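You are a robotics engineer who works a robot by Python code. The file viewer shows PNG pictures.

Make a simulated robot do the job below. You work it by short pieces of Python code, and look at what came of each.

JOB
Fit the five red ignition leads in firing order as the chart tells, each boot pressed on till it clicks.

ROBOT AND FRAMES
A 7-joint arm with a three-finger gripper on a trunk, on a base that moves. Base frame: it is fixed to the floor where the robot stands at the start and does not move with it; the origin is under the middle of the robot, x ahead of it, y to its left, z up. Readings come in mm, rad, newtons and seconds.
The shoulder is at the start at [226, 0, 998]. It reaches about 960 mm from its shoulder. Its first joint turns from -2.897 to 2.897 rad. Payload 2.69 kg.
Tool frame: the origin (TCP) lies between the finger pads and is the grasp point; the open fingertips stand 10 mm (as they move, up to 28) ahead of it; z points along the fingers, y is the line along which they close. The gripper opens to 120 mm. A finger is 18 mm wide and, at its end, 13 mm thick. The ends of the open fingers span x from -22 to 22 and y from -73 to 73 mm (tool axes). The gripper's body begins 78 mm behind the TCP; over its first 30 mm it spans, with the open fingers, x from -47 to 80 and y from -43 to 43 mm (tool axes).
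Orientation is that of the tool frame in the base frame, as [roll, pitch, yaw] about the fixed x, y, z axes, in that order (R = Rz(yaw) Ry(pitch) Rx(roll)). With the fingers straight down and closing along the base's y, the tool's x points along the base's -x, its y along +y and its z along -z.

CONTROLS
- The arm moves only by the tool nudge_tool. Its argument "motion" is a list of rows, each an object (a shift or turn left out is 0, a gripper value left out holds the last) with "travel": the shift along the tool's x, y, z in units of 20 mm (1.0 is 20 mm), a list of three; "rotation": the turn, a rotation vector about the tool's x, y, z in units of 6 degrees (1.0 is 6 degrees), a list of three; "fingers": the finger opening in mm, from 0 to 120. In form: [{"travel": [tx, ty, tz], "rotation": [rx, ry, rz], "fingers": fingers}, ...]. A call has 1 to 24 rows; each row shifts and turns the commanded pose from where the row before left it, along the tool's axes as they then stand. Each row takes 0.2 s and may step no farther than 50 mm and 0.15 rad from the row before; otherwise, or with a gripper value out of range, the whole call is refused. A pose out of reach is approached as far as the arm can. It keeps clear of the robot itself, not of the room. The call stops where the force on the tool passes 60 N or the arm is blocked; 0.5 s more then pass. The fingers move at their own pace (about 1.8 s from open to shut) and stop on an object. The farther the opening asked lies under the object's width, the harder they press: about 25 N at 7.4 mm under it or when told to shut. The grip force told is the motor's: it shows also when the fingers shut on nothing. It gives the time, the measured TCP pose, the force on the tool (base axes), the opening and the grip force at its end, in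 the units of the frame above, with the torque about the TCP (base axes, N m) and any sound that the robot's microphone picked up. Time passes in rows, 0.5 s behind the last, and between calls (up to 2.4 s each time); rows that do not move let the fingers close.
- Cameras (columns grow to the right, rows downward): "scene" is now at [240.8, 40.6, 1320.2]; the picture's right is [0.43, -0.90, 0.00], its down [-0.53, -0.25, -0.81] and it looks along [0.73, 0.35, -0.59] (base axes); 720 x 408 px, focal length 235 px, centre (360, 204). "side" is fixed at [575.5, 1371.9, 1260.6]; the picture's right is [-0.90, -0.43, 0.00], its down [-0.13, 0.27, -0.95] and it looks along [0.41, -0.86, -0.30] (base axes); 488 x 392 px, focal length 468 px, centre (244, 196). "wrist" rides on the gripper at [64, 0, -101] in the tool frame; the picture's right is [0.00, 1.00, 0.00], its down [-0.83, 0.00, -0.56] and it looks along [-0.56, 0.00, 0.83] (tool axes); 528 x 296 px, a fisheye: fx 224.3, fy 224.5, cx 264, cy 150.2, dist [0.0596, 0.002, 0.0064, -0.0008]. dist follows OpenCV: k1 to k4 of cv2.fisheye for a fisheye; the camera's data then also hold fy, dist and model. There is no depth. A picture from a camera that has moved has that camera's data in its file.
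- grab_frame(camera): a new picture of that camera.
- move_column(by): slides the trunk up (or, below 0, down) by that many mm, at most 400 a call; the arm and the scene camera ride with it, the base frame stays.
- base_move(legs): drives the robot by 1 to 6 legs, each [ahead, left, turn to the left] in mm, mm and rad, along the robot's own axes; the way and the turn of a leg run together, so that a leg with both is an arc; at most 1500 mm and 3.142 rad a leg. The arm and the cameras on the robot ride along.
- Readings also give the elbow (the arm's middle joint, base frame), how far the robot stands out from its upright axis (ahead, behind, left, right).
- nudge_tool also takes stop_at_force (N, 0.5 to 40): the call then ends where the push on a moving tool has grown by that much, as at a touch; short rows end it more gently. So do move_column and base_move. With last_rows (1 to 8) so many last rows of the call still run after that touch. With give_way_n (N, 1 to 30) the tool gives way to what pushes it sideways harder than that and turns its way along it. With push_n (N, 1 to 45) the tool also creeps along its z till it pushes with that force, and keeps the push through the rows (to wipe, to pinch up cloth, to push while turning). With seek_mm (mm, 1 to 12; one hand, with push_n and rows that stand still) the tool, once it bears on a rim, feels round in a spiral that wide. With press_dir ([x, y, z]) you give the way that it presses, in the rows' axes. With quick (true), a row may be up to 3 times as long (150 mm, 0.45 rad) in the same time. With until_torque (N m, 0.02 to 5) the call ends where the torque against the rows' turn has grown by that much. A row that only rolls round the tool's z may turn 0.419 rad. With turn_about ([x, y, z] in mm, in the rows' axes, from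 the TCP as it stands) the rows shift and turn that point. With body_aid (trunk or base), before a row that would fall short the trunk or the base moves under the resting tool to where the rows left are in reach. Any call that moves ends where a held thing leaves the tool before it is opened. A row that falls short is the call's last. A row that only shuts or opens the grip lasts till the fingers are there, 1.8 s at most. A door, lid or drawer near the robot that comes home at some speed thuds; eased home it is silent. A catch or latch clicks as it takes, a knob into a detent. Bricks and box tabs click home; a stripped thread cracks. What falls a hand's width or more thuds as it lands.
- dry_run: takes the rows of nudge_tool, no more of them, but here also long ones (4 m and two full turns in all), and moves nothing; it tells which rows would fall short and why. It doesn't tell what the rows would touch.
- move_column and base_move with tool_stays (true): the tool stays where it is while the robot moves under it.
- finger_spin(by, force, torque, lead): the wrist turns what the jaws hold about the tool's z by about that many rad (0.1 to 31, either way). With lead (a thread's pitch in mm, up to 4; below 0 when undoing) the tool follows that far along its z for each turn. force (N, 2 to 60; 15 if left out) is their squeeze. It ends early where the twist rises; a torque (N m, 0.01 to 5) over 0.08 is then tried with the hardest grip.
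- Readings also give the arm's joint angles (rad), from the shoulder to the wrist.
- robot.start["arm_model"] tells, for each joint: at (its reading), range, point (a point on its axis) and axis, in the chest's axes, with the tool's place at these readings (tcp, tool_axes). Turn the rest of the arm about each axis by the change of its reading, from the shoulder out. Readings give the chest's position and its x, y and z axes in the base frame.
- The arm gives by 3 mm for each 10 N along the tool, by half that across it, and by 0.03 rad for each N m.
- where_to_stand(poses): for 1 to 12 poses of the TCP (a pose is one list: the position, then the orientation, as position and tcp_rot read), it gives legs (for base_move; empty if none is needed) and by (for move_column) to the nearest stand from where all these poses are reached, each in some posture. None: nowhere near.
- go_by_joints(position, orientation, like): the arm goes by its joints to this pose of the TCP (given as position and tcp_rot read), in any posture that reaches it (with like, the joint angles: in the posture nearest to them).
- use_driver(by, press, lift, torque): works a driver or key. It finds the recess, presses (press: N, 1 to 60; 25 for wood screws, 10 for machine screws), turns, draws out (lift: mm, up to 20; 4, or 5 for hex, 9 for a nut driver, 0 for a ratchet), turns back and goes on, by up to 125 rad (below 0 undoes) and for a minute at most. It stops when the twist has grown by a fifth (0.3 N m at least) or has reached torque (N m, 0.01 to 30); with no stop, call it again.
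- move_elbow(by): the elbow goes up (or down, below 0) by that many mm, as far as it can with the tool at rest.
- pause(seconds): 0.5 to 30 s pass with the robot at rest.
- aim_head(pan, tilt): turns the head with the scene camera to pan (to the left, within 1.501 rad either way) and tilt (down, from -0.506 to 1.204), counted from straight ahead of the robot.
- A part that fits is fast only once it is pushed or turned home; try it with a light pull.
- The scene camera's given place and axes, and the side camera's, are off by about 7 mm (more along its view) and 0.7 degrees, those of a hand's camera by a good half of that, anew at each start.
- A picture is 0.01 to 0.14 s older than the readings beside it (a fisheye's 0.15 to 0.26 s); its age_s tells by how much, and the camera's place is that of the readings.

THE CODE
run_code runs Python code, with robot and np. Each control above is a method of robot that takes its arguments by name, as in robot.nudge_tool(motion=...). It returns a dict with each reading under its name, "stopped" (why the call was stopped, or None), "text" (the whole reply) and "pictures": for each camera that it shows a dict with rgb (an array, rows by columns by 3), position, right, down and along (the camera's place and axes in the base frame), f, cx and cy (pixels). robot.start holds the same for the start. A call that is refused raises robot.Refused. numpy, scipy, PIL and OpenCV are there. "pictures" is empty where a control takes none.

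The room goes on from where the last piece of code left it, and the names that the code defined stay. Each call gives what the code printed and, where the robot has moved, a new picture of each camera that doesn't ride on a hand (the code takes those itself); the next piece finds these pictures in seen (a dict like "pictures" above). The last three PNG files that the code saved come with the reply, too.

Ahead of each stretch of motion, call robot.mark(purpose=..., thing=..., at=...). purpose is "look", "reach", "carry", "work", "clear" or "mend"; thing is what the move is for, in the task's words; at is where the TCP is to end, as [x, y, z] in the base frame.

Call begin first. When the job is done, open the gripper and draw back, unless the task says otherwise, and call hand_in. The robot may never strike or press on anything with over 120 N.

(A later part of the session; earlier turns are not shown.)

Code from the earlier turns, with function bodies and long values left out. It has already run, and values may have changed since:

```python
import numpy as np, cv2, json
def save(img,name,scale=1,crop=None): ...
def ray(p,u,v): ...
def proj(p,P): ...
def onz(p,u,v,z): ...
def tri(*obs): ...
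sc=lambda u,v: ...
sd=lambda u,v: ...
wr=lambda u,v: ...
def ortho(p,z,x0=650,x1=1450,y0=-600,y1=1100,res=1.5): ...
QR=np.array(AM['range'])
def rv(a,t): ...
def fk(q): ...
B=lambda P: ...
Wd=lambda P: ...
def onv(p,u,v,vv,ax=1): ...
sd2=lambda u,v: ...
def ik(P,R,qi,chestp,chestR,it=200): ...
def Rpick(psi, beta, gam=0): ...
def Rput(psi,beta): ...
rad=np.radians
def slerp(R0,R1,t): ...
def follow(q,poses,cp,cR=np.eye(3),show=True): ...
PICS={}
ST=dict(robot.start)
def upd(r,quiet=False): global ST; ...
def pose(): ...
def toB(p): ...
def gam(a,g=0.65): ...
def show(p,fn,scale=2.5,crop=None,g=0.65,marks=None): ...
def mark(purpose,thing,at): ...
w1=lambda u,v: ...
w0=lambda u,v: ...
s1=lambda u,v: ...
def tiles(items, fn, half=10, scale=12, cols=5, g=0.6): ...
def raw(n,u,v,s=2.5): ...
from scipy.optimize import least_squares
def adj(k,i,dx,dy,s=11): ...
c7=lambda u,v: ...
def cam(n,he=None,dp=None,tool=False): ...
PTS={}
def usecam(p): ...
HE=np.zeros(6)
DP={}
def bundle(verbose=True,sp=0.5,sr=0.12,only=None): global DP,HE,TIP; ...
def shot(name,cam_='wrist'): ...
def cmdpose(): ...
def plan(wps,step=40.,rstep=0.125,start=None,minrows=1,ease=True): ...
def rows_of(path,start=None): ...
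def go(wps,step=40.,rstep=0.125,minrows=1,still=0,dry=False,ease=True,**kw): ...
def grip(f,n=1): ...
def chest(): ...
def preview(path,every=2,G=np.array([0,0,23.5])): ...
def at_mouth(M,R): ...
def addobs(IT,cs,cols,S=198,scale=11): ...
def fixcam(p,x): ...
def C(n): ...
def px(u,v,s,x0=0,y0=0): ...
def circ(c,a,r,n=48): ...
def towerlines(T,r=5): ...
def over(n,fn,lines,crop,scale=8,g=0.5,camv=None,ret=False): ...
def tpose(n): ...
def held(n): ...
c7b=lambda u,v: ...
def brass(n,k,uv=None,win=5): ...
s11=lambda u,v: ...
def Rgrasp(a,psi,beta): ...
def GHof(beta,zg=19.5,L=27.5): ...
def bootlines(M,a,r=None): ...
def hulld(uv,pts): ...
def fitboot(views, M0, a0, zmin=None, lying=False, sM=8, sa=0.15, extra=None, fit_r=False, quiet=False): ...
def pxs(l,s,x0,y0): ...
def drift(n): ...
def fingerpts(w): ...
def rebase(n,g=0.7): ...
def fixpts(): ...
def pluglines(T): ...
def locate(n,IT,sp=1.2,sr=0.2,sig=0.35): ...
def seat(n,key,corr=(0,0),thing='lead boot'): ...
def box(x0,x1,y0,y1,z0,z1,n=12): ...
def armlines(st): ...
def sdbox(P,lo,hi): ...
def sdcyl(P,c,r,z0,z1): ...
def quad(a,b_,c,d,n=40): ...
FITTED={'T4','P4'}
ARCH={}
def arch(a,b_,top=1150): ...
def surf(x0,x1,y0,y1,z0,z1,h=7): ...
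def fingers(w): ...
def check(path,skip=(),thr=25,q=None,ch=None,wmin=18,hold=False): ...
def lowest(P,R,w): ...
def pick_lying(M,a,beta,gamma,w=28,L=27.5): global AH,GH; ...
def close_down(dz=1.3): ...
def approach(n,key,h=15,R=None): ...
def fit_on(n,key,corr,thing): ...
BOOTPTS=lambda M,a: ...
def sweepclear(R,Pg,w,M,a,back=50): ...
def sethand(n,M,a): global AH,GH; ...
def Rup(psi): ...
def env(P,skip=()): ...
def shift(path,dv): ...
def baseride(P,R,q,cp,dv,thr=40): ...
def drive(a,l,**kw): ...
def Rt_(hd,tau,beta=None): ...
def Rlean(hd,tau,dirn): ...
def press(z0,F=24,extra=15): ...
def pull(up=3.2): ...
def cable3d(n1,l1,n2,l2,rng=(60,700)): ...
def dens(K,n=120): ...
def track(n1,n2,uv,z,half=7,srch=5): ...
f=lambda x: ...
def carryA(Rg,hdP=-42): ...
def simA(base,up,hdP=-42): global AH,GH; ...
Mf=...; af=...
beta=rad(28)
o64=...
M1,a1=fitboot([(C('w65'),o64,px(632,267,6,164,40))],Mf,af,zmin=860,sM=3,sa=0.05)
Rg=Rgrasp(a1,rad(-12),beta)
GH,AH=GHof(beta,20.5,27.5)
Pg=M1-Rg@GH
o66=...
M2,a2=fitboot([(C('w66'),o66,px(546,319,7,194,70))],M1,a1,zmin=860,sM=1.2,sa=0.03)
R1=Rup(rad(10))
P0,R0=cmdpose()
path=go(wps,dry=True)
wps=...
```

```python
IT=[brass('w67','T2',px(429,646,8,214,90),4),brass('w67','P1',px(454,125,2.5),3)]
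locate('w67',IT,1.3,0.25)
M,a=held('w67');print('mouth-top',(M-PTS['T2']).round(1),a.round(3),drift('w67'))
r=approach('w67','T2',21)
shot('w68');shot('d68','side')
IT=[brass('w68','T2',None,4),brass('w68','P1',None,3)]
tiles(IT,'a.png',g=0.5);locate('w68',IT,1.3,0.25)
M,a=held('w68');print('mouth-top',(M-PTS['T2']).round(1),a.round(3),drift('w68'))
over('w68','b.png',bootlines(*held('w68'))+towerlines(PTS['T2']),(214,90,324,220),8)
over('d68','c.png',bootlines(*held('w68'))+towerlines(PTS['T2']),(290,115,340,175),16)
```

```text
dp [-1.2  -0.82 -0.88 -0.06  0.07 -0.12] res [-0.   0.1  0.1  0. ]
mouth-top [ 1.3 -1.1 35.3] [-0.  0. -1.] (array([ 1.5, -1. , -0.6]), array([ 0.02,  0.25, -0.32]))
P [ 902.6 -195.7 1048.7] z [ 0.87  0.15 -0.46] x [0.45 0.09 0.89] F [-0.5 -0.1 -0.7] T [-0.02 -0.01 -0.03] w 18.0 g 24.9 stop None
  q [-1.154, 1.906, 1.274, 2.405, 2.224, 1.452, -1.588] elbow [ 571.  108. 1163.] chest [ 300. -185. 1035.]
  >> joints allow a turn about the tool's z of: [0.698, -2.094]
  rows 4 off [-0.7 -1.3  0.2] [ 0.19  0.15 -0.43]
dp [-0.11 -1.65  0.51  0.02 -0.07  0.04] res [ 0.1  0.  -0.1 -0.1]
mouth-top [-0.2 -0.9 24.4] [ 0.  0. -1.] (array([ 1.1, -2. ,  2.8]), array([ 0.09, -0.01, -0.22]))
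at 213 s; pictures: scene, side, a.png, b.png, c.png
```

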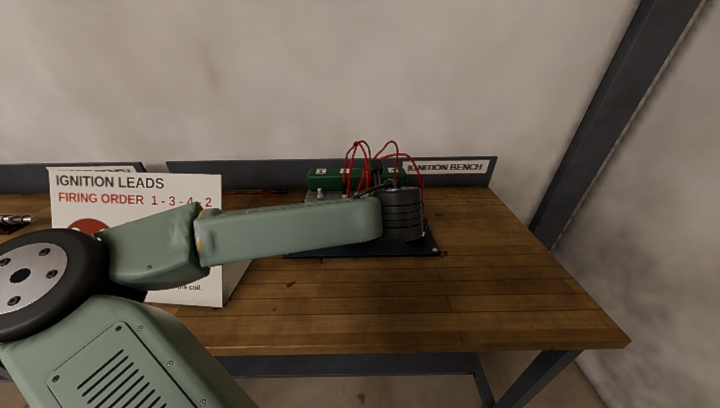

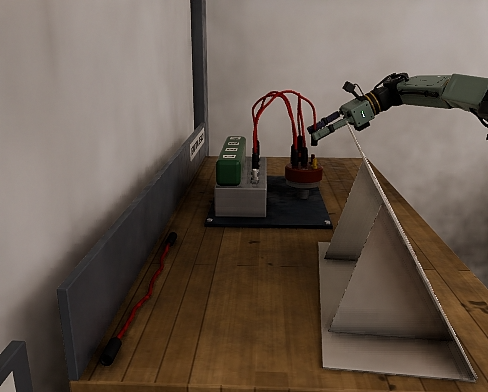

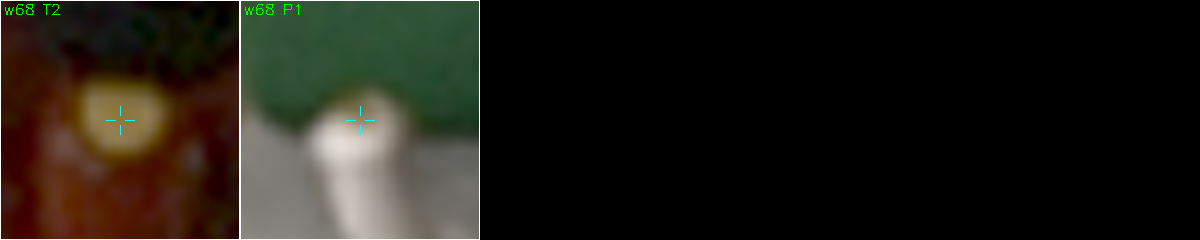

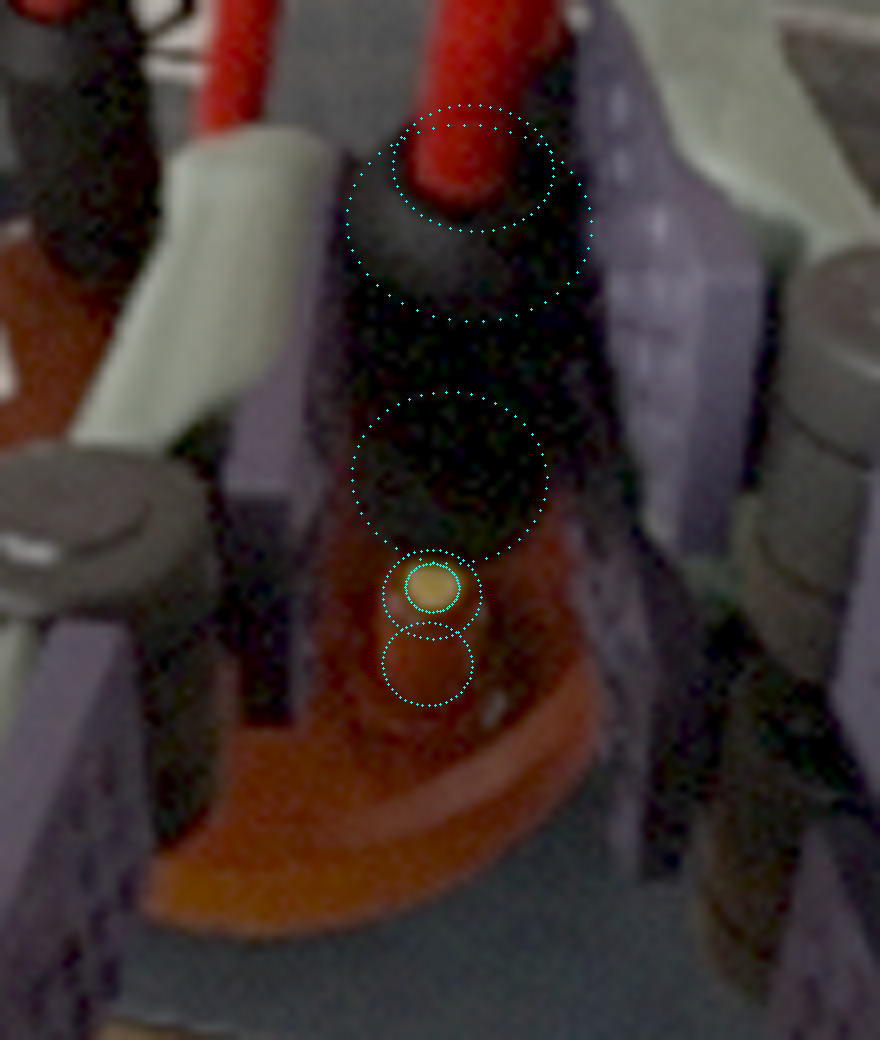

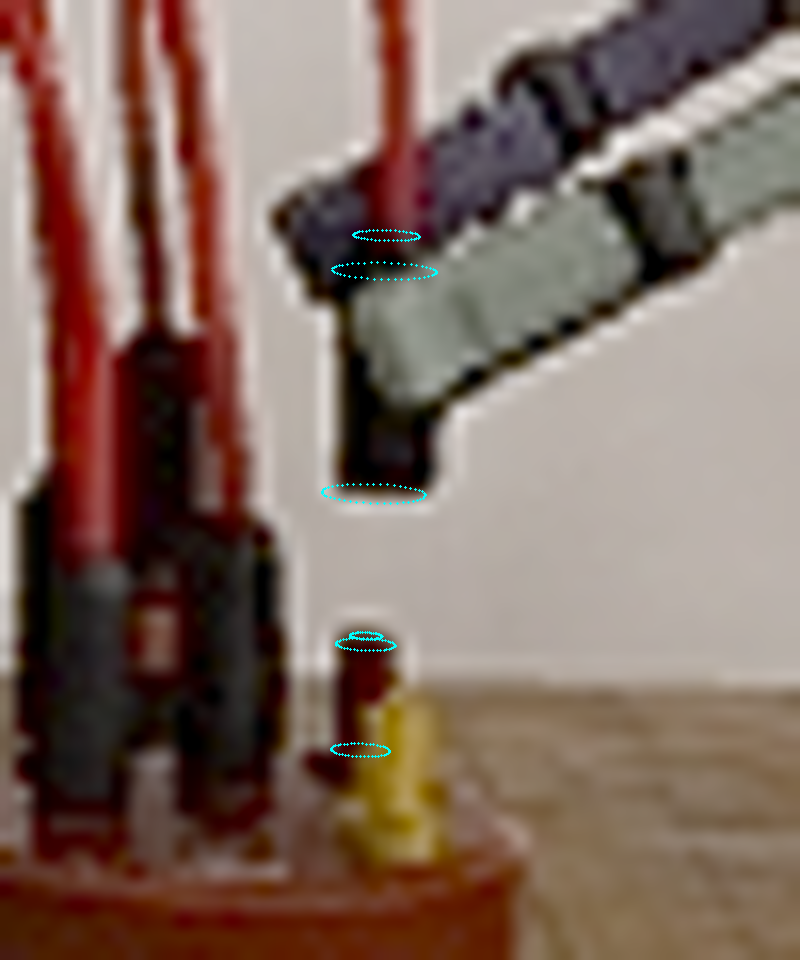

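```python
TR=[]
for uv,z in[(px(294,456,2.5),874),(px(458,229,2.5),925),(px(868,289,2.5),925),(px(1078,392,2.5),1011),(px(552,252,2.5),1011),(px(881,220,2.5),955),(px(594,176,2.5),955),(px(482,21,2.5),1013),(px(904,66,2.5),1013),(px(528,358,2.5),961),(px(290,630,2.5),860),(px(378,98,2.5),869)]:
    X,p,d,mx=track('w67','w68',uv,z,half=6);print(X.round(),p.round(1),d.round(2),round(mx,2))
    if mx>0.85:TR.append((X,p))
TR+=[(PTS[k],np.array([u,v])) for _,u,v,k in IT]
f=lambda x:np.r_[np.ravel([proj(cam('w68',HE,x),X)[0]-p for X,p in TR])/0.35,x[:3]/2,x[3:]/0.25]
s_=least_squares(f,np.zeros(6),loss='soft_l1');print(s_.x,(f(s_.x)[:-6]*.35).round(1));old=DP['w68'].copy();DP['w68']=s_.x
M,a=held('w68');print('mouth-top',(M-PTS['T2']).round(1),proj(C('w68'),PTS['T2']),IT[0])
```

```text
[904.  32. 874.] [113.7 178.9] [-0.33  0.17] 0.99
[1048.  -45.  925.] [181.9  86.1] [0.17 0.17] 0.95
[1050. -284.  925.] [350.6 110. ] [ 1.   -0.17] 0.92
[ 951. -338. 1011.] [439.8 148.9] [ 1.67 -0.67] 0.99
[ 970. -141. 1011.] [219.4  90.4] [-0.17 -0.67] 0.97
[1074. -282.  955.] [355.5  81.6] [ 0.67 -0.17] 0.97
[1072. -125.  955.] [237.3  63.6] [ 0.   -0.17] 0.98
[1135.  -45. 1013.] [190.   5.] [-2.   3.5] 0.47
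[1139. -282. 1013.] [364.2  19.4] [0.5 0. ] 0.95
[ 953. -128.  961.] [209.6 136.1] [ 0.   -0.33] 0.98
[806.   2. 860.] [110.9 250.5] [-0.67  0.33] 0.99
[1254.  153.  869.] [150.8  35.9] [0.5  0.33] 0.74
[ 0.1  -1.74 -1.16  0.21 -0.32  0.13] [ 0.1  0.1 -0.1 -0.1 -0.3  0.2 -0.1  0.2  0.  -0.  -0.  -0.   0.2  0.1
  0.  -0.3 -0.1  0.1  0.1  0.2  0.2 -0.2  0.  -0.2]
mouth-top [ 0.1 -0.9 22.9] [[267.69 162.73]] ['w68', np.float64(267.48324441459954), np.float64(162.96060198845024), 'T2']
at 213 s; pictures: none, as the robot has not moved
```

```python
ok,z0=fit_on('w68','T2',(0.5,0),'plug 2 lead boot on the cap')
```

```text
P [ 903.9 -194.5 1021.1] z [ 0.87  0.15 -0.46] x [0.45 0.09 0.89] F [ 1.6 -0.8  1. ] T [-0.03 -0.08  0.03] w 18.0 g 25.0 stop stopped in row 13: the force on the tool changed by as much as was asked; the commanded pose now lies on the row's line, as far along as the tool got
  q [-1.147, 1.874, 1.346, 2.435, 2.302, 1.452, -1.625] elbow [ 574.  108. 1147.] chest [ 300. -185. 1035.]
  >> joints allow a turn about the tool's z of: [0.873, -2.094]
  >> stopped in row 13: the force on the tool changed by as much as was asked; the commanded pose now lies on the row's line, as far along as the tool got
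  rows 17 off [ 0.2 -0.9 14.5] [ 0.2   0.09 -0.43]
depth 4.5
NOT IN
at 216 s; pictures: scene, side
```

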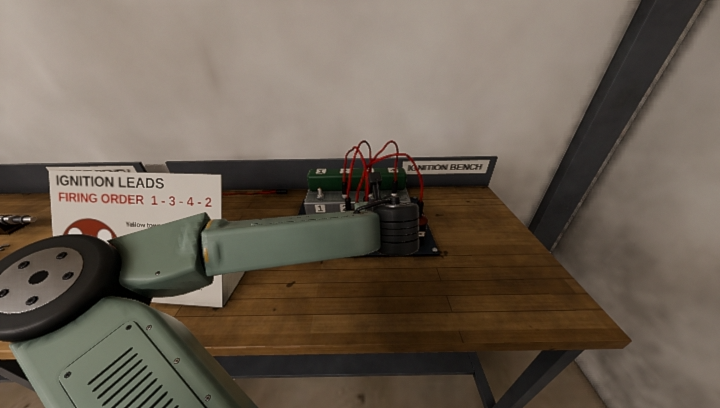

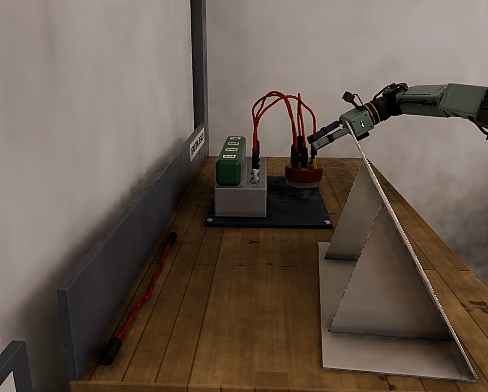

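```python
shot('w69');shot('d69','side')
IT=[brass('w69','P1',None,3)]
over('d69','a.png',towerlines(PTS['T2']),(290,125,340,185),16)
over('w69','b.png',bootlines(*held('w69'))+towerlines(PTS['T2']),(214,90,324,220),8)
print(ST.get('contact_force'),ST.get('mean force'),held('w69')[0]-PTS['T2'])
r=upd(robot.pause(seconds=0.5))
```

```text
[1.8, -0.2, 1.0] None [-1.51  0.81 -3.05]
P [ 903.9 -194.2 1021.2] z [ 0.87  0.15 -0.46] x [0.45 0.09 0.89] F [ 0.  -1.1  0.6] T [-0.02 -0.05 -0.02] w 18.0 g 24.5 stop None
  q [-1.15, 1.873, 1.344, 2.433, 2.3, 1.449, -1.621] elbow [ 575.  111. 1150.] chest [ 300. -185. 1035.]
  >> mean force: [1.54, -0.39, 0.97]
at 216 s; pictures: scene, side, a.png, b.png
```

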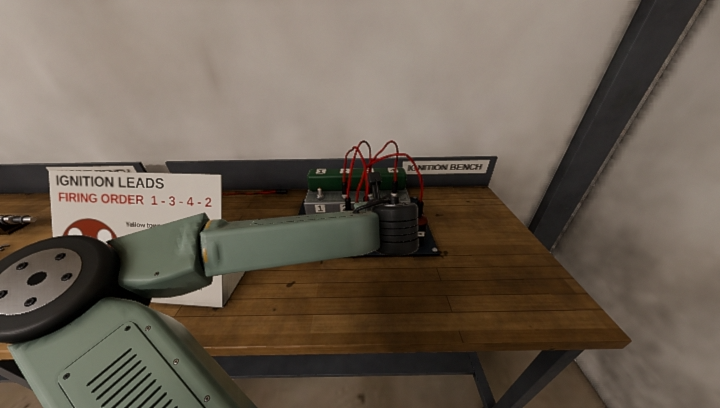

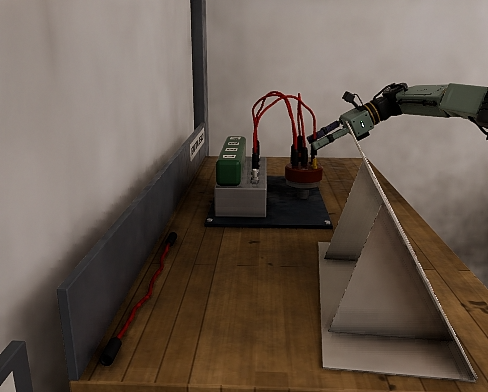

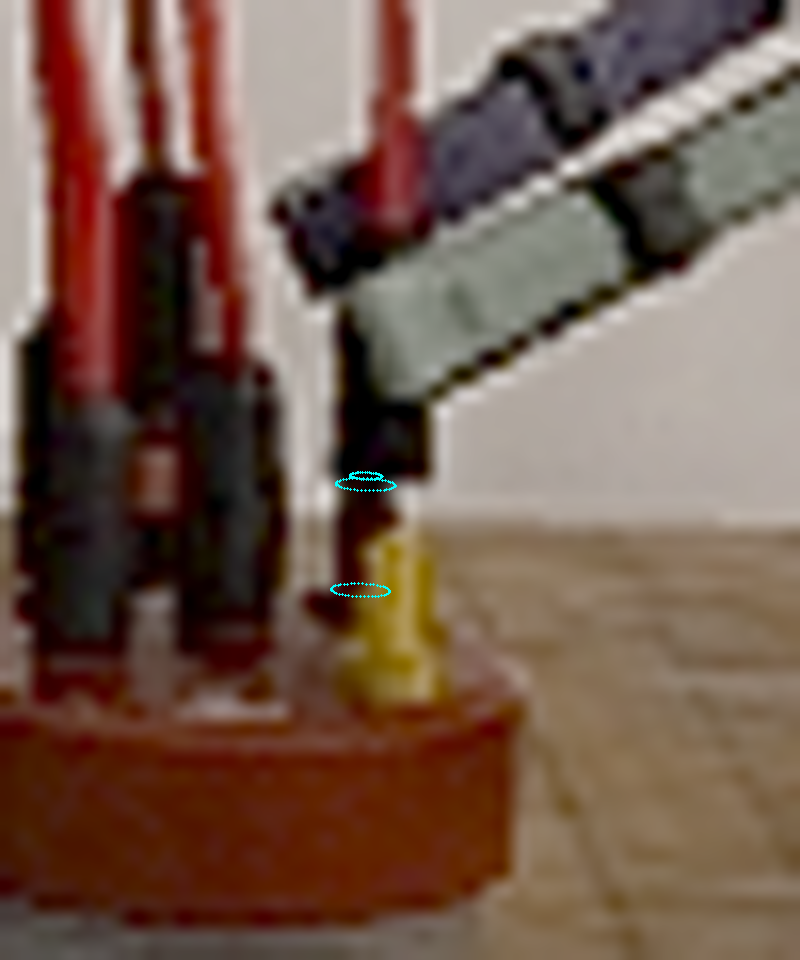

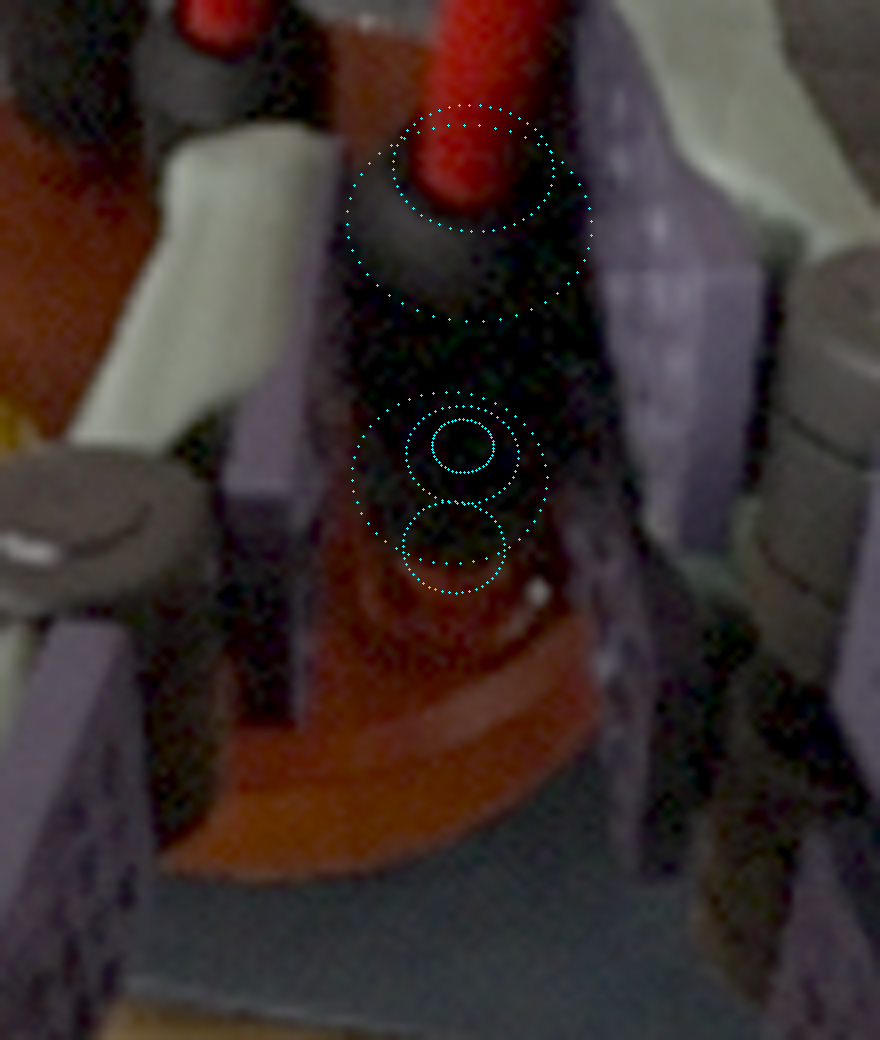

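```python
Pc,Rc=cmdpose();Pa=Pc+[2.0,-0.2,0]
r=go([((Pa[0],Pa[1],Pc[2]+0.3),Rc),((Pa[0],Pa[1],z0-19),Rc)],step=2.0,stop_at_force=8)
depth=z0-pose()[0][2];print('depth',round(depth,1))
if depth>9:
    r=press(z0)
    if 'snap' in str(r.get('heard')):
        r=pull(3.0);print('holds',r['contact_force'][2]<-3 and not r.get('heard'))
```

```text
P [ 906.3 -195.7 1009.8] z [ 0.88  0.15 -0.46] x [0.45 0.1  0.89] F [ 1.6 -1.8  5.8] T [-0.   -0.12  0.  ] w 18.0 g 25.3 stop None
  q [-1.134, 1.857, 1.386, 2.44, 2.347, 1.456, -1.646] elbow [ 581.  110. 1142.] chest [ 300. -185. 1035.]
  >> joints allow a turn about the tool's z of: [4.712, -2.094]
  rows 9 off [ 0.4 -1.3  3.2] [-0.07 -0.42  0.33]
depth 15.8
P [ 906.6 -196.5 1002.3] z [ 0.88  0.15 -0.45] x [0.44 0.09 0.89] F [-1.  -1.   6.1] T [-0.01 -0.07 -0.01] w 18.0 g 24.8 stop stopped in row 11: the force on the tool changed by as much as was asked; the commanded pose now lies on the row's line, as far along as the tool got
  q [-1.127, 1.85, 1.408, 2.447, 2.379, 1.464, -1.655] elbow [ 582.  109. 1134.] chest [ 300. -185. 1034.]
  >> joints allow a turn about the tool's z of: [4.887, -2.094]
  >> heard: snap
  >> stopped in row 11: the force on the tool changed by as much as was asked; the commanded pose now lies on the row's line, as far along as the tool got
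  rows 11 off [ 0.7 -2.2 11.7] [ 0.29 -0.76  0.25]
depth 23.3 heard snap
P [ 907.2 -196.2 1002.8] z [ 0.87  0.15 -0.47] x [0.46 0.1  0.88] F [ 1.2 -2.3 -5.3] T [-0.04 -0.01 -0.08] w 18.0 g 24.8 stop None
  q [-1.133, 1.848, 1.393, 2.438, 2.347, 1.454, -1.639] elbow [ 582.  111. 1140.] chest [ 300. -185. 1034.]
  >> mean force: [1.56, -2.01, -4.9]
  >> joints allow a turn about the tool's z of: [4.712, -2.094]
  rows 2 off [ 0.6  0.3 -4. ] [-0.36  1.21 -0.09]
rose 0.5
holds True
at 223 s; pictures: scene, side
```

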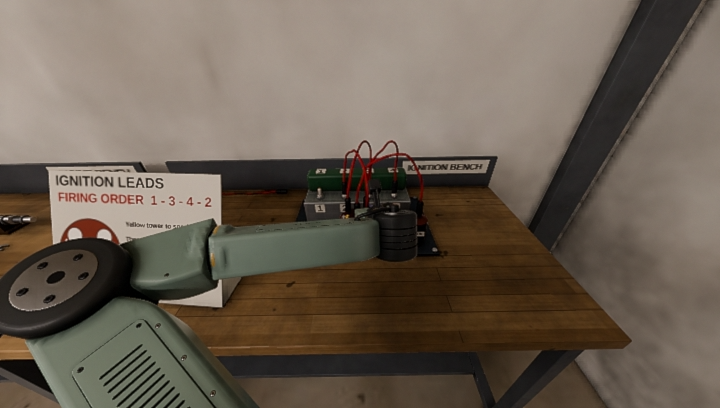

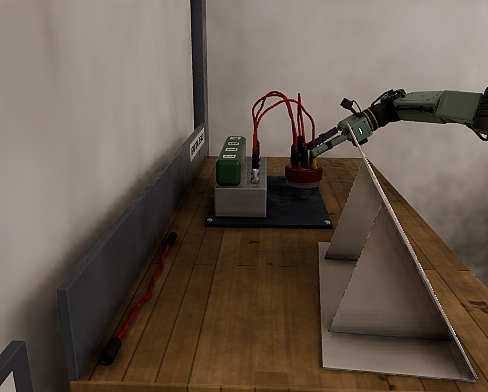

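```python
FITTED.add('T2')
shot('d70','side');shot('s70','scene');shot('w70')
show(PICS['w61'],'a.png',14,(25,238,80,283),0.5);show(PICS['w67'],'b.png',14,(125,22,180,57),0.5);show(PICS['d70'],'c.png',12,(145,215,200,270),0.5)
print(ST.keys());print(ST.get('text'))
```

```text
dict_keys(['stopped', 'text', 'time_s', 'position', 'tcp_rot', 'contact_force', 'mean force', 'ft_torque', 'width', 'grasp_force', 'joint angles', 'elbow', "joints allow a turn about the tool's z of", 'trunk travel left (down, up)', 'robot x, y, heading', 'stands out', 'chest position', 'chest axes', 'head pan, tilt'])
time_s: 222.6
position: [916.0, 149.7, 1002.8]
tcp_rot: [3.112, -1.081, 0.578]
contact_force: [2.0, -1.7, -5.3]
mean force: [1.56, -2.01, -4.9]
ft_torque: [-0.03, -0.02, -0.08]
width: 18.0
grasp_force: 24.8
joint angles: [-1.133, 1.848, 1.393, 2.438, 2.347, 1.454, -1.639]
elbow: [500.6, 316.7, 1139.5]
joints allow a turn about the tool's z of: [4.712, -2.094]
trunk travel left (down, up): [-612.0, 1.0]
robot x, y, heading: [228.9, -105.0, 0.363]
stands out: [770.0, 306.0, 365.0, 306.0]
chest position: [347.0, -62.1, 1034.5]
chest axes: [[0.9335, 0.3587, -0.0004], [-0.3587, 0.9335, 0.0002], [0.0005, -0.0001, 1.0]]
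head pan, tilt: [0.0, 0.6]
at 223 s; pictures: a.png, b.png, c.png
```

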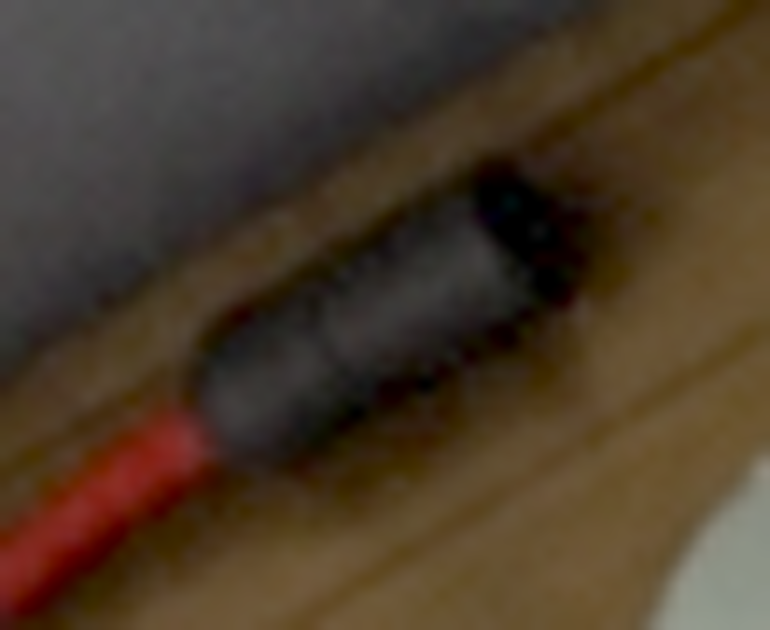

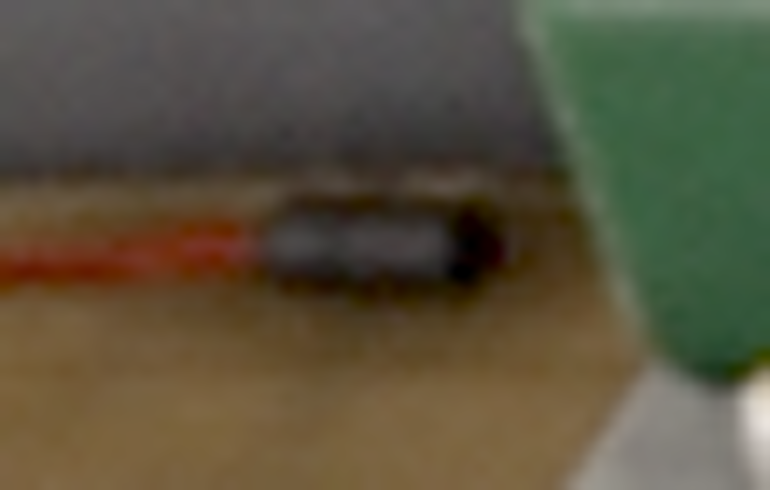

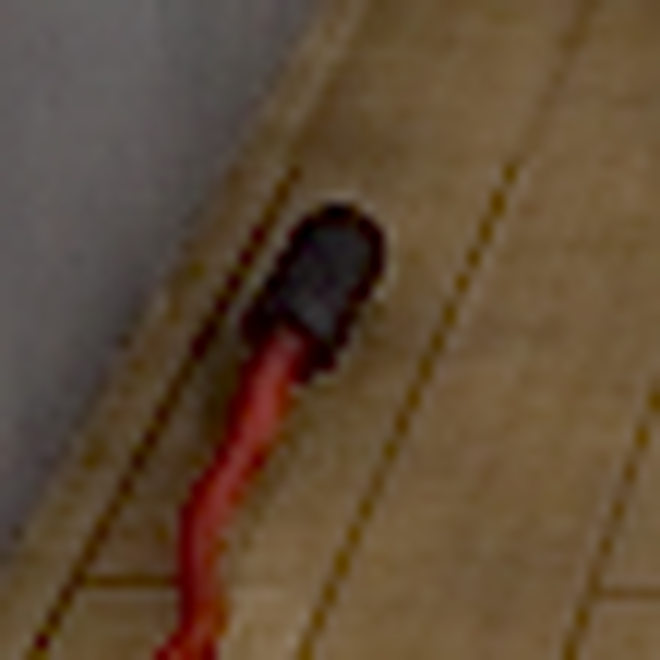

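```python
o1=pxs([(195,375),(230,318),(340,250),(470,165),(505,158),(570,215),(578,285),(520,335),(400,400),(285,462)],14,25,238)
o2=pxs([(290,205),(380,203),(465,198),(503,245),(470,288),(380,288),(290,285)],14,125,22)
o3=pxs([(243,330),(275,260),(310,212),(345,203),(385,240),(375,290),(335,365)],12,145,215)
MD,aD=fitboot([(C('w61'),o1,None),(C('w67'),o2,None),(C('d70'),o3,None)],np.array([1249,124,868.7]),[0,-1,0],zmin=859.8,lying=True,sM=10,sa=0.2)
for n,o in(('w61',o1),('w67',o2),('d70',o3)):fitboot([(C(n),o,None)],MD,aD,zmin=859.8,lying=True,sM=10,sa=0.2)
print('board foot',[onz(C('w61'),*px(u,v,14,25,238),860).round() for u,v in((0,385),(300,185),(590,5))],[onz(C('w67'),*px(u,v,14,125,22),860).round() for u,v in((50,182),(500,170))],[onz(C('d70'),*px(u,v,12,145,215),860).round() for u,v in((0,535),(160,285),(325,10))])
ARCH['2']=dens([(923,-192,1011),(925,-190,1070),(935,-183,1115),(965,-165,1140),(1000,-140,1140),(1045,-128,1105),(1072,-125,1055),(1078,-125,1004)])
over('d70','a.png',[ARCH['2']],(230,70,380,210),6);over('s70','b.png',[ARCH['2']],(300,120,440,240),6)
print(robot.start['text'][:1500])
```

```text
M [1249.3  125.1  869. ] a [-0.02 -1.    0.  ] r 8.69 sd [0.55 0.54 0.4  0.01 0.02 0.05] cost 15.5
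M [1249.5  124.8  868.6] a [-0.01 -1.    0.  ] r 8.69 sd [1.02 0.81 0.73 0.02 0.03 0.05] cost 2.8
M [1253.6  130.1  868.8] a [-0.02 -1.    0.  ] r 8.69 sd [1.92 1.55 0.69 0.03 0.06 0.05] cost 2.3
M [1249.2  125.7  868.8] a [-0.02 -1.    0.  ] r 8.71 sd [0.84 2.39 0.69 0.02 0.03 0.05] cost 0.9
board foot [array([1282.,  211.,  860.]), array([1284.,  163.,  860.]), array([1285.,  120.,  860.])] [array([1289.,  256.,  860.]), array([1289.,  148.,  860.])] [array([1285.,  232.,  860.]), array([1283.,  124.,  860.]), array([1283.,  -27.,  860.])]
time_s: 0.0
position: [669.1, -160.3, 1000.9]
tcp_rot: [-3.141, -0.001, 3.141]
contact_force: [0.1, 0.6, -0.4]
ft_torque: [-0.01, 0.0, -0.01]
width: 119.9
grasp_force: 0.2
joint angles: [-0.555, 1.864, 1.203, 1.7, 1.215, 1.88, 1.887]
elbow: [531.3, 153.4, 1112.8]
trunk travel left (down, up): [-575.0, 38.0]
robot x, y, heading: [-1.4, -4.1, 0.004]
stands out: [717.0, 306.0, 306.0, 306.0]
chest position: [126.4, -0.6, 998.5]
chest axes: [[1.0, 0.0, 0.0], [0.0, 1.0, 0.0], [0.0, 0.0, 1.0]]
head pan, tilt: [0.447, 0.632]
at 223 s; pictures: a.png, b.png
```

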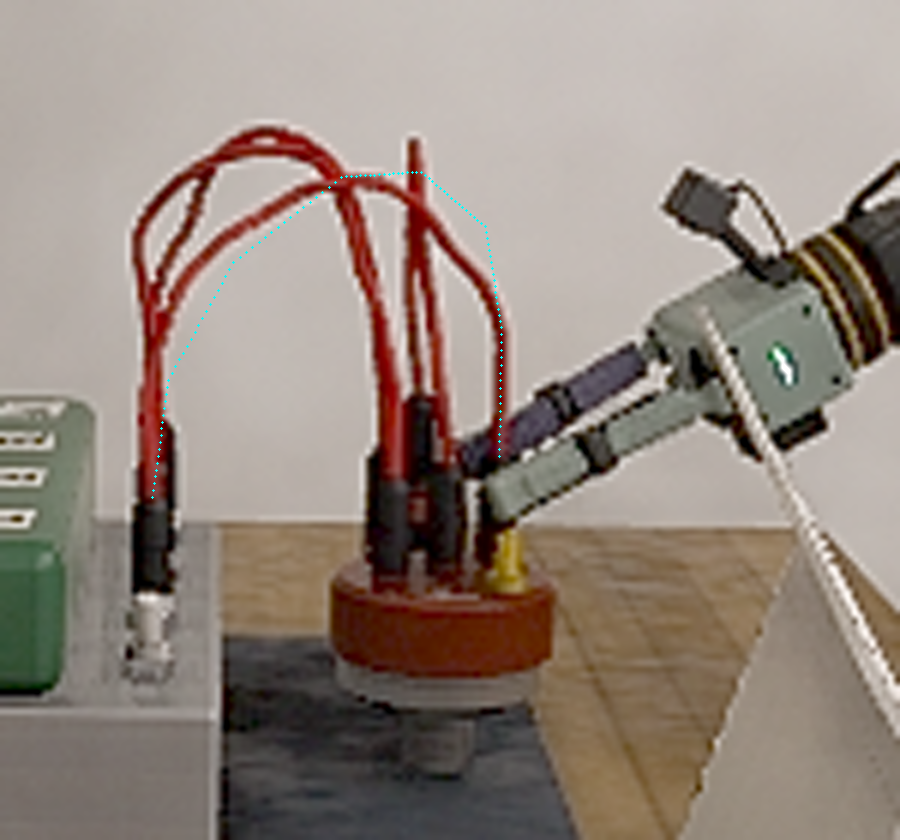

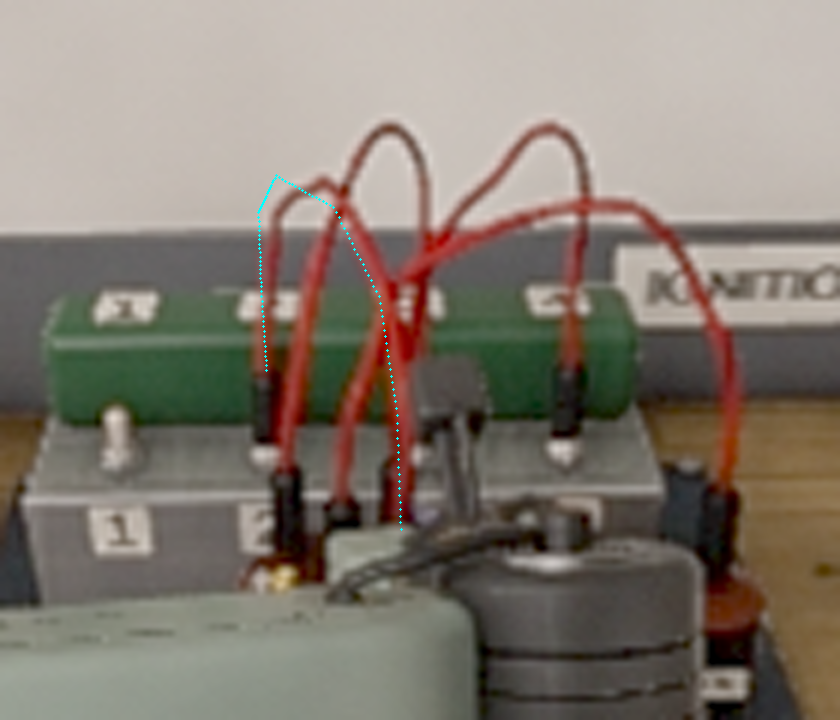

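```python
def nullstep(q,P,R,cp,cR,s):
    p,Rr,pts,axs=fk(q);J=np.array([np.r_[np.cross(axs[k],p-pts[k])/300,axs[k]] for k in range(7)]).T
    n=np.linalg.svd(J)[2][-1];return n
def manifold(q,P,R,cp,cR,N=60,ds=0.06):
    out=[]
    for sg in(1,-1):
        qq=q.copy();n0=nullstep(qq,P,R,cp,cR,0)*sg
        for i in range(N):
            n=nullstep(qq,P,R,cp,cR,0);n*=np.sign(n@n0);n0=n
            qq,e=ik(P,R,np.clip(qq+ds*n,QR[:,0],QR[:,1]),cp,cR)
            if e>2e-3:break
            out.append((sg*(i+1),qq.copy()))
    return [x[1] for x in sorted(out+[(0,q)],key=lambda x:x[0])]
def armclear(q,cp,cR):
    pts=fk(q)[2]@cR.T+cp;t=np.linspace(0,1,25)[:,None];best=(1e9,)
    for pn,(X,r_) in {'wrist':(pts[5][None],50),'fore':(pts[3]+(pts[5]-pts[3])*t,42),'elbow':(pts[3][None],63),'upper':(pts[1]+(pts[3]-pts[1])*t,55)}.items():
        for k,v in env(X).items():
            if v.min()-r_<best[0]:best=(round(v.min()-r_),pn,k)
    return best,pts[3].round(),pts[5].round()
def qelb(q,P,R,cp,cR,dz):
    ms=manifold(q,P,R,cp,cR,N=25,ds=0.04);z=[(fk(x)[2]@cR.T+cp)[3][2] for x in ms];z0_=(fk(q)[2]@cR.T+cp)[3][2]
    i0=[i for i,x in enumerate(ms) if x is q][0];sg=1 if (z[min(i0+1,len(z)-1)]-z[max(i0-1,0)])*dz>0 else -1;i=i0
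    while 0<=i+sg<len(ms) and (z[i+sg]-z[i])*dz>0 and abs(z[i]-z0_)<abs(dz):i+=sg
    return ms[i]
cp,cR=chest();beD=rad(7);RgD=Rpick(np.arctan2(aD[1],aD[0]),beD,rad(9));ghD,ahD=GHof(beD,24,27.5);PgD=MD-RgD@ghD;print(PgD,RgD[:,2],RgD[:,0])
for b in[(310,-30),(310,20),(310,60)]:
    c2=np.array([b[0]+126,b[1],1035.]);q,e=ik(PgD,RgD,np.array([0,2.0,0.6,0.9,0.5,1.9,-1.5]),c2,cR);print('base',b,'e %.3f'%e)
    for qq in manifold(q,PgD,RgD,c2,cR,N=40,ds=0.1)[::5]:print('  ',*armclear(qq,c2,cR),qq)
```

```text
[1246.2   155.64  892.49] [ 0.15 -0.13 -0.98] [ 0.04  0.99 -0.12]
base (310, -30) e 0.000
   (-26, 'fore', 'chart') [ 858.  105. 1130.] [1210.  185. 1123.] [-0.46  1.92  2.57  0.53  0.39  1.34 -1.34]
   (-26, 'fore', 'chart') [ 858.  105. 1130.] [1210.  185. 1123.] [-0.46  1.92  2.57  0.53  0.39  1.34 -1.34]
   (-26, 'fore', 'chart') [ 858.  105. 1130.] [1210.  185. 1123.] [-0.46  1.92  2.57  0.53  0.39  1.34 -1.34]
   (-26, 'fore', 'chart') [ 858.  105. 1130.] [1210.  185. 1123.] [-0.46  1.92  2.57  0.53  0.39  1.34 -1.34]
   (-26, 'fore', 'chart') [ 858.  105. 1130.] [1210.  185. 1123.] [-0.46  1.92  2.57  0.53  0.39  1.34 -1.34]
   (-35, 'fore', 'chart') [ 855.  118. 1119.] [1210.  185. 1123.] [-0.52  1.87  2.27  0.53  0.68  1.38 -1.41]
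   (-42, 'elbow', 'chart') [ 854.  129. 1102.] [1210.  185. 1123.] [-0.57  1.79  1.93  0.53  1.02  1.45 -1.47]
   (-53, 'elbow', 'chart') [ 855.  134. 1082.] [1210.  185. 1123.] [-0.58  1.7   1.59  0.53  1.36  1.53 -1.5 ]
   (-63, 'elbow', 'chart') [ 858.  132. 1061.] [1210.  185. 1123.] [-0.57  1.61  1.24  0.53  1.7   1.62 -1.5 ]
   (-47, 'elbow', 'chart') [ 863.  124. 1043.] [1210.  185. 1123.] [-0.53  1.53  0.9   0.53  2.04  1.71 -1.48]
   (-29, 'elbow', 'chart') [ 869.  110. 1029.] [1210.  185. 1123.] [-0.46  1.47  0.57  0.53  2.39  1.78 -1.42]
   (-9, 'elbow', 'chart') [ 876.   92. 1021.] [1210.  185. 1123.] [-0.38  1.44  0.23  0.53  2.73  1.83 -1.35]
   (-2, 'elbow', 'chart') [ 878.   85. 1020.] [1210.  185. 1123.] [-0.34  1.43  0.1   0.53  2.86  1.84 -1.31]
   (-2, 'elbow', 'chart') [ 878.   85. 1020.] [1210.  185. 1123.] [-0.34  1.43  0.1   0.53  2.86  1.84 -1.31]
   (-2, 'elbow', 'chart') [ 878.   85. 1020.] [1210.  185. 1123.] [-0.34  1.43  0.1   0.53  2.86  1.84 -1.31]
   (-2, 'elbow', 'chart') [ 878.   85. 1020.] [1210.  185. 1123.] [-0.34  1.43  0.1   0.53  2.86  1.84 -1.31]
   (-2, 'elbow', 'chart') [ 878.   85. 1020.] [1210.  185. 1123.] [-0.34  1.43  0.1   0.53  2.86  1.84 -1.31]
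base (310, 20) e 0.000
   (-16, 'fore', 'chart') [ 853.  144. 1158.] [1210.  185. 1123.] [-0.44  2.    2.57  0.71  0.38  1.25 -1.44]
   (-16, 'fore', 'chart') [ 853.  144. 1158.] [1210.  185. 1123.] [-0.44  2.    2.57  0.71  0.38  1.25 -1.44]
   (-16, 'fore', 'chart') [ 853.  144. 1158.] [1210.  185. 1123.] [-0.44  2.    2.57  0.71  0.38  1.25 -1.44]
   (-16, 'fore', 'chart') [ 853.  144. 1158.] [1210.  185. 1123.] [-0.44  2.    2.57  0.71  0.38  1.25 -1.44]
   (-16, 'fore', 'chart') [ 853.  144. 1158.] [1210.  185. 1123.] [-0.44  2.    2.57  0.71  0.38  1.25 -1.44]
   (-30, 'fore', 'chart') [ 850.  164. 1142.] [1210.  185. 1123.] [-0.52  1.94  2.27  0.71  0.67  1.3  -1.53]
   (-41, 'fore', 'chart') [ 849.  181. 1117.] [1210.  185. 1123.] [-0.58  1.84  1.94  0.71  1.    1.38 -1.61]
   (-43, 'elbow', 'chart') [ 850.  190. 1087.] [1210.  185. 1123.] [-0.61  1.72  1.61  0.71  1.34  1.49 -1.65]
   (-62, 'elbow', 'chart') [ 855.  188. 1055.] [1210.  185. 1123.] [-0.59  1.6   1.28  0.71  1.67  1.61 -1.66]
   (-64, 'elbow', 'chart') [ 862.  176. 1027.] [1210.  185. 1123.] [-0.54  1.49  0.95  0.71  2.    1.73 -1.63]
   (-54, 'upper', 'chart') [ 870.  155. 1005.] [1210.  185. 1123.] [-0.45  1.41  0.62  0.71  2.34  1.83 -1.56]
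   (-33, 'upper', 'chart') [878. 129. 992.] [1210.  185. 1123.] [-0.35  1.36  0.29  0.71  2.67  1.9  -1.47]
   (-19, 'upper', 'chart') [882. 114. 989.] [1210.  185. 1123.] [-0.29  1.35  0.11  0.71  2.86  1.92 -1.41]
   (-19, 'upper', 'chart') [882. 114. 989.] [1210.  185. 1123.] [-0.29  1.35  0.11  0.71  2.86  1.92 -1.41]
   (-19, 'upper', 'chart') [882. 114. 989.] [1210.  185. 1123.] [-0.29  1.35  0.11  0.71  2.86  1.92 -1.41]
   (-19, 'upper', 'chart') [882. 114. 989.] [1210.  185. 1123.] [-0.29  1.35  0.11  0.71  2.86  1.92 -1.41]
   (-19, 'upper', 'chart') [882. 114. 989.] [1210.  185. 1123.] [-0.29  1.35  0.11  0.71  2.86  1.92 -1.41]
base (310, 60) e 0.000
   (-5, 'fore', 'chart') [ 852.  171. 1171.] [1210.  185. 1123.] [-0.41  2.04  2.57  0.79  0.39  1.2  -1.51]
   (-5, 'fore', 'chart') [ 852.  171. 1171.] [1210.  185. 1123.] [-0.41  2.04  2.57  0.79  0.39  1.2  -1.51]
   (-5, 'fore', 'chart') [ 852.  171. 1171.] [1210.  185. 1123.] [-0.41  2.04  2.57  0.79  0.39  1.2  -1.51]
   (-5, 'fore', 'chart') [ 852.  171. 1171.] [1210.  185. 1123.] [-0.41  2.04  2.57  0.79  0.39  1.2  -1.51]
   (-5, 'fore', 'chart') [ 852.  171. 1171.] [1210.  185. 1123.] [-0.41  2.04  2.57  0.79  0.39  1.2  -1.51]
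   (-19, 'fore', 'chart') [ 850.  193. 1154.] [1210.  185. 1123.] [-0.49  1.97  2.29  0.79  0.66  1.25 -1.6 ]
   (-39, 'fore', 'chart') [ 850.  214. 1127.] [1210.  185. 1123.] [-0.56  1.87  1.96  0.79  0.99  1.34 -1.69]
   (-43, 'fore', 'chart') [ 852.  225. 1092.] [1210.  185. 1123.] [-0.59  1.74  1.63  0.79  1.32  1.47 -1.75]
   (-62, 'elbow', 'chart') [ 857.  224. 1055.] [1210.  185. 1123.] [-0.58  1.6   1.31  0.79  1.64  1.6  -1.76]
   (-53, 'upper', 'chart') [ 864.  211. 1021.] [1210.  185. 1123.] [-0.52  1.48  0.98  0.79  1.97  1.73 -1.73]
   (-55, 'upper', 'chart') [872. 187. 995.] [1210.  185. 1123.] [-0.43  1.38  0.66  0.79  2.3   1.84 -1.66]
   (-52, 'upper', 'chart') [880. 158. 979.] [1210.  185. 1123.] [-0.32  1.32  0.33  0.79  2.63  1.92 -1.55]
   (-39, 'upper', 'chart') [884. 136. 974.] [1210.  185. 1123.] [-0.24  1.31  0.11  0.79  2.86  1.95 -1.47]
   (-39, 'upper', 'chart') [884. 136. 974.] [1210.  185. 1123.] [-0.24  1.31  0.11  0.79  2.86  1.95 -1.47]
   (-39, 'upper', 'chart') [884. 136. 974.] [1210.  185. 1123.] [-0.24  1.31  0.11  0.79  2.86  1.95 -1.47]
   (-39, 'upper', 'chart') [884. 136. 974.] [1210.  185. 1123.] [-0.24  1.31  0.11  0.79  2.86  1.95 -1.47]
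   (-39, 'upper', 'chart') [884. 136. 974.] [1210.  185. 1123.] [-0.24  1.31  0.11  0.79  2.86  1.95 -1.47]
at 223 s; pictures: none, as the robot has not moved
```

```python
def best_for(be_,ga,b,side=1,zc=1035.):
    Rg=Rpick(np.arctan2(aD[1],aD[0]),rad(be_),rad(ga));g,_=GHof(rad(be_),24,27.5);Pg=MD-Rg@g
    c2=np.array([b[0]+126,b[1],zc]);q,e=ik(Pg,Rg,np.array([-0.5*side,1.7,1.5*side,0.7,1.4*side,1.5,-1.5 if side>0 else -1.5]),c2,cR)
    if e>2e-3:return None
    ms=manifold(q,Pg,Rg,c2,cR,N=14,ds=0.2);L=[(armclear(x,c2,cR),x) for x in ms[::2]]
    return L
for be_,ga in((7,9),(0,11),(-8,11)):
    for b in[(325,-130),(325,-95),(325,-60),(325,-20)]:
        for side in(1,-1):
            L=best_for(be_,ga,b,side)
            if L is None:print(be_,ga,b,side,'no');continue
            bb=max(L,key=lambda x:x[0][0][0]);print(be_,ga,b,side,[x[0][0][0] for x in L][::2],'best',*bb[0],bb[1])
```

```text
7 9 (325, -130) 1 no
7 9 (325, -130) -1 no
7 9 (325, -95) 1 [12, 12, 9, 3, 4, 11, 23, 24] best (24, 'elbow', 'chart') [ 882.   48. 1057.] [1210.  185. 1123.] [-0.43  1.53  0.1   0.32  2.86  1.75 -1.19]
7 9 (325, -95) -1 [34, 34, 34, 42, 45, 42, 35, 35] best (45, 'elbow', 'chart') [ 889.   24. 1083.] [1210.  185. 1123.] [-0.25  1.72 -1.72  0.32 -1.57  1.6  -0.99]
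7 9 (325, -60) 1 [-14, -14, -26, -44, -58, -26, 11, 17] best (17, 'elbow', 'chart') [ 887.   72. 1008.] [1210.  185. 1123.] [-0.39  1.4   0.09  0.59  2.86  1.88 -1.28]
7 9 (325, -60) -1 [41, 41, 43, 66, 77, 69, 49, 49] best (77, 'elbow', 'chart') [ 906.   -4. 1072.] [1210.  185. 1123.] [-0.07  1.66 -1.44  0.59 -1.83  1.67 -0.91]
7 9 (325, -20) 1 [-12, -12, -23, -38, -62, -47, -4, 6] best (6, 'upper', 'chart') [890.  95. 982.] [1210.  185. 1123.] [-0.35  1.33  0.1   0.74  2.86  1.95 -1.35]
7 9 (325, -20) -1 [40, 40, 43, 69, 79, 74, 46, 46] best (79, 'elbow', 'chart') [ 907.  -11. 1097.] [1210.  185. 1123.] [ 0.06  1.76 -1.7   0.74 -1.55  1.58 -0.88]
0 11 (325, -130) 1 [34, 34, 28, 10, 6, 22, 51, 51] best (51, 'elbow', 'chart') [ 877.   25. 1024.] [1200.  154. 1124.] [-0.47  1.45  0.2   0.51  2.85  1.77 -1.21]
0 11 (325, -130) -1 [73, 73, 62, 61, 69, 84, 82, 82] best (84, 'fore', 'chart') [ 884.  -21. 1125.] [1200.  154. 1124.] [-0.27  1.9  -2.49  0.51 -0.72  1.33 -0.97]
0 11 (325, -95) 1 [13, 13, 0, -25, -40, -13, 33, 37] best (37, 'elbow', 'chart') [880.  49. 993.] [1200.  154. 1124.] [-0.44  1.36  0.2   0.69  2.86  1.85 -1.28]
0 11 (325, -95) -1 [83, 83, 88, 59, 44, 46, 64, 64] best (88, 'fore', 'chart') [ 886.  -23. 1151.] [1200.  154. 1124.] [-0.16  1.97 -2.46  0.69 -0.74  1.26 -0.96]
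0 11 (325, -60) 1 [6, 6, -10, -40, -57, -31, 20, 27] best (27, 'elbow', 'chart') [882.  71. 973.] [1200.  154. 1124.] [-0.41  1.3   0.21  0.81  2.86  1.91 -1.34]
0 11 (325, -60) -1 [80, 80, 87, 59, 40, 39, 45, 45] best (87, 'fore', 'chart') [ 885.  -18. 1167.] [1200.  154. 1124.] [-0.07  2.02 -2.44  0.81 -0.75  1.21 -0.96]
0 11 (325, -20) 1 [10, 10, -3, -38, -57, -54, -1, 8] best (10, 'fore', 'chart') [ 846.  120. 1189.] [1200.  154. 1124.] [-0.51  2.09  2.57  0.91  0.5   1.11 -1.5 ]
0 11 (325, -20) -1 [75, 75, 83, 65, 43, 40, 30, 29] best (87, 'elbow', 'arch2') [ 891.  -31. 1158.] [1200.  154. 1124.] [ 0.11  1.97 -2.15  0.91 -1.01  1.26 -0.91]
-8 11 (325, -130) 1 [45, 45, 36, 8, -8, 15, 56, 56] best (56, 'elbow', 'chart') [875.  25. 993.] [1200.  118. 1121.] [-0.49  1.36  0.34  0.7   2.86  1.8  -1.29]
-8 11 (325, -130) -1 [74, 74, 61, 30, 17, 15, 42, 45] best (74, 'elbow', 'arch2') [ 883.  -53. 1156.] [1200.  118. 1121.] [-0.18  1.99 -2.57  0.7  -0.51  1.15 -1.03]
-8 11 (325, -95) 1 [31, 31, 18, -20, -43, -14, 40, 40] best (40, 'elbow', 'chart') [877.  50. 974.] [1200.  118. 1121.] [-0.46  1.31  0.35  0.82  2.86  1.86 -1.36]
-8 11 (325, -95) -1 [84, 84, 66, 30, 13, 10, 40, 38] best (84, 'elbow', 'arch2') [ 881.  -44. 1174.] [1200.  118. 1121.] [-0.11  2.05 -2.57  0.82 -0.5   1.1  -1.05]
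-8 11 (325, -60) 1 [23, 23, 9, -38, -54, -29, 27, 28] best (28, 'elbow', 'chart') [879.  73. 961.] [1200.  118. 1121.] [-0.43  1.27  0.36  0.9   2.86  1.91 -1.42]
-8 11 (325, -60) -1 [95, 95, 75, 34, 15, 10, 27, 24] best (95, 'wrist', 'wall') [ 878.  -33. 1187.] [1200.  118. 1121.] [-0.03  2.09 -2.57  0.9  -0.48  1.07 -1.09]
-8 11 (325, -20) 1 [20, 20, 9, -35, -56, -52, 3, 6] best (20, 'fore', 'chart') [ 847.  108. 1198.] [1200.  118. 1121.] [-0.48  2.12  2.57  0.97  0.67  1.08 -1.65]
-8 11 (325, -20) -1 [95, 95, 88, 42, 20, 16, 16, 12] best (95, 'wrist', 'wall') [ 874.  -18. 1198.] [1200.  118. 1121.] [ 0.04  2.12 -2.57  0.97 -0.46  1.04 -1.14]
at 223 s; pictures: none, as the robot has not moved
```

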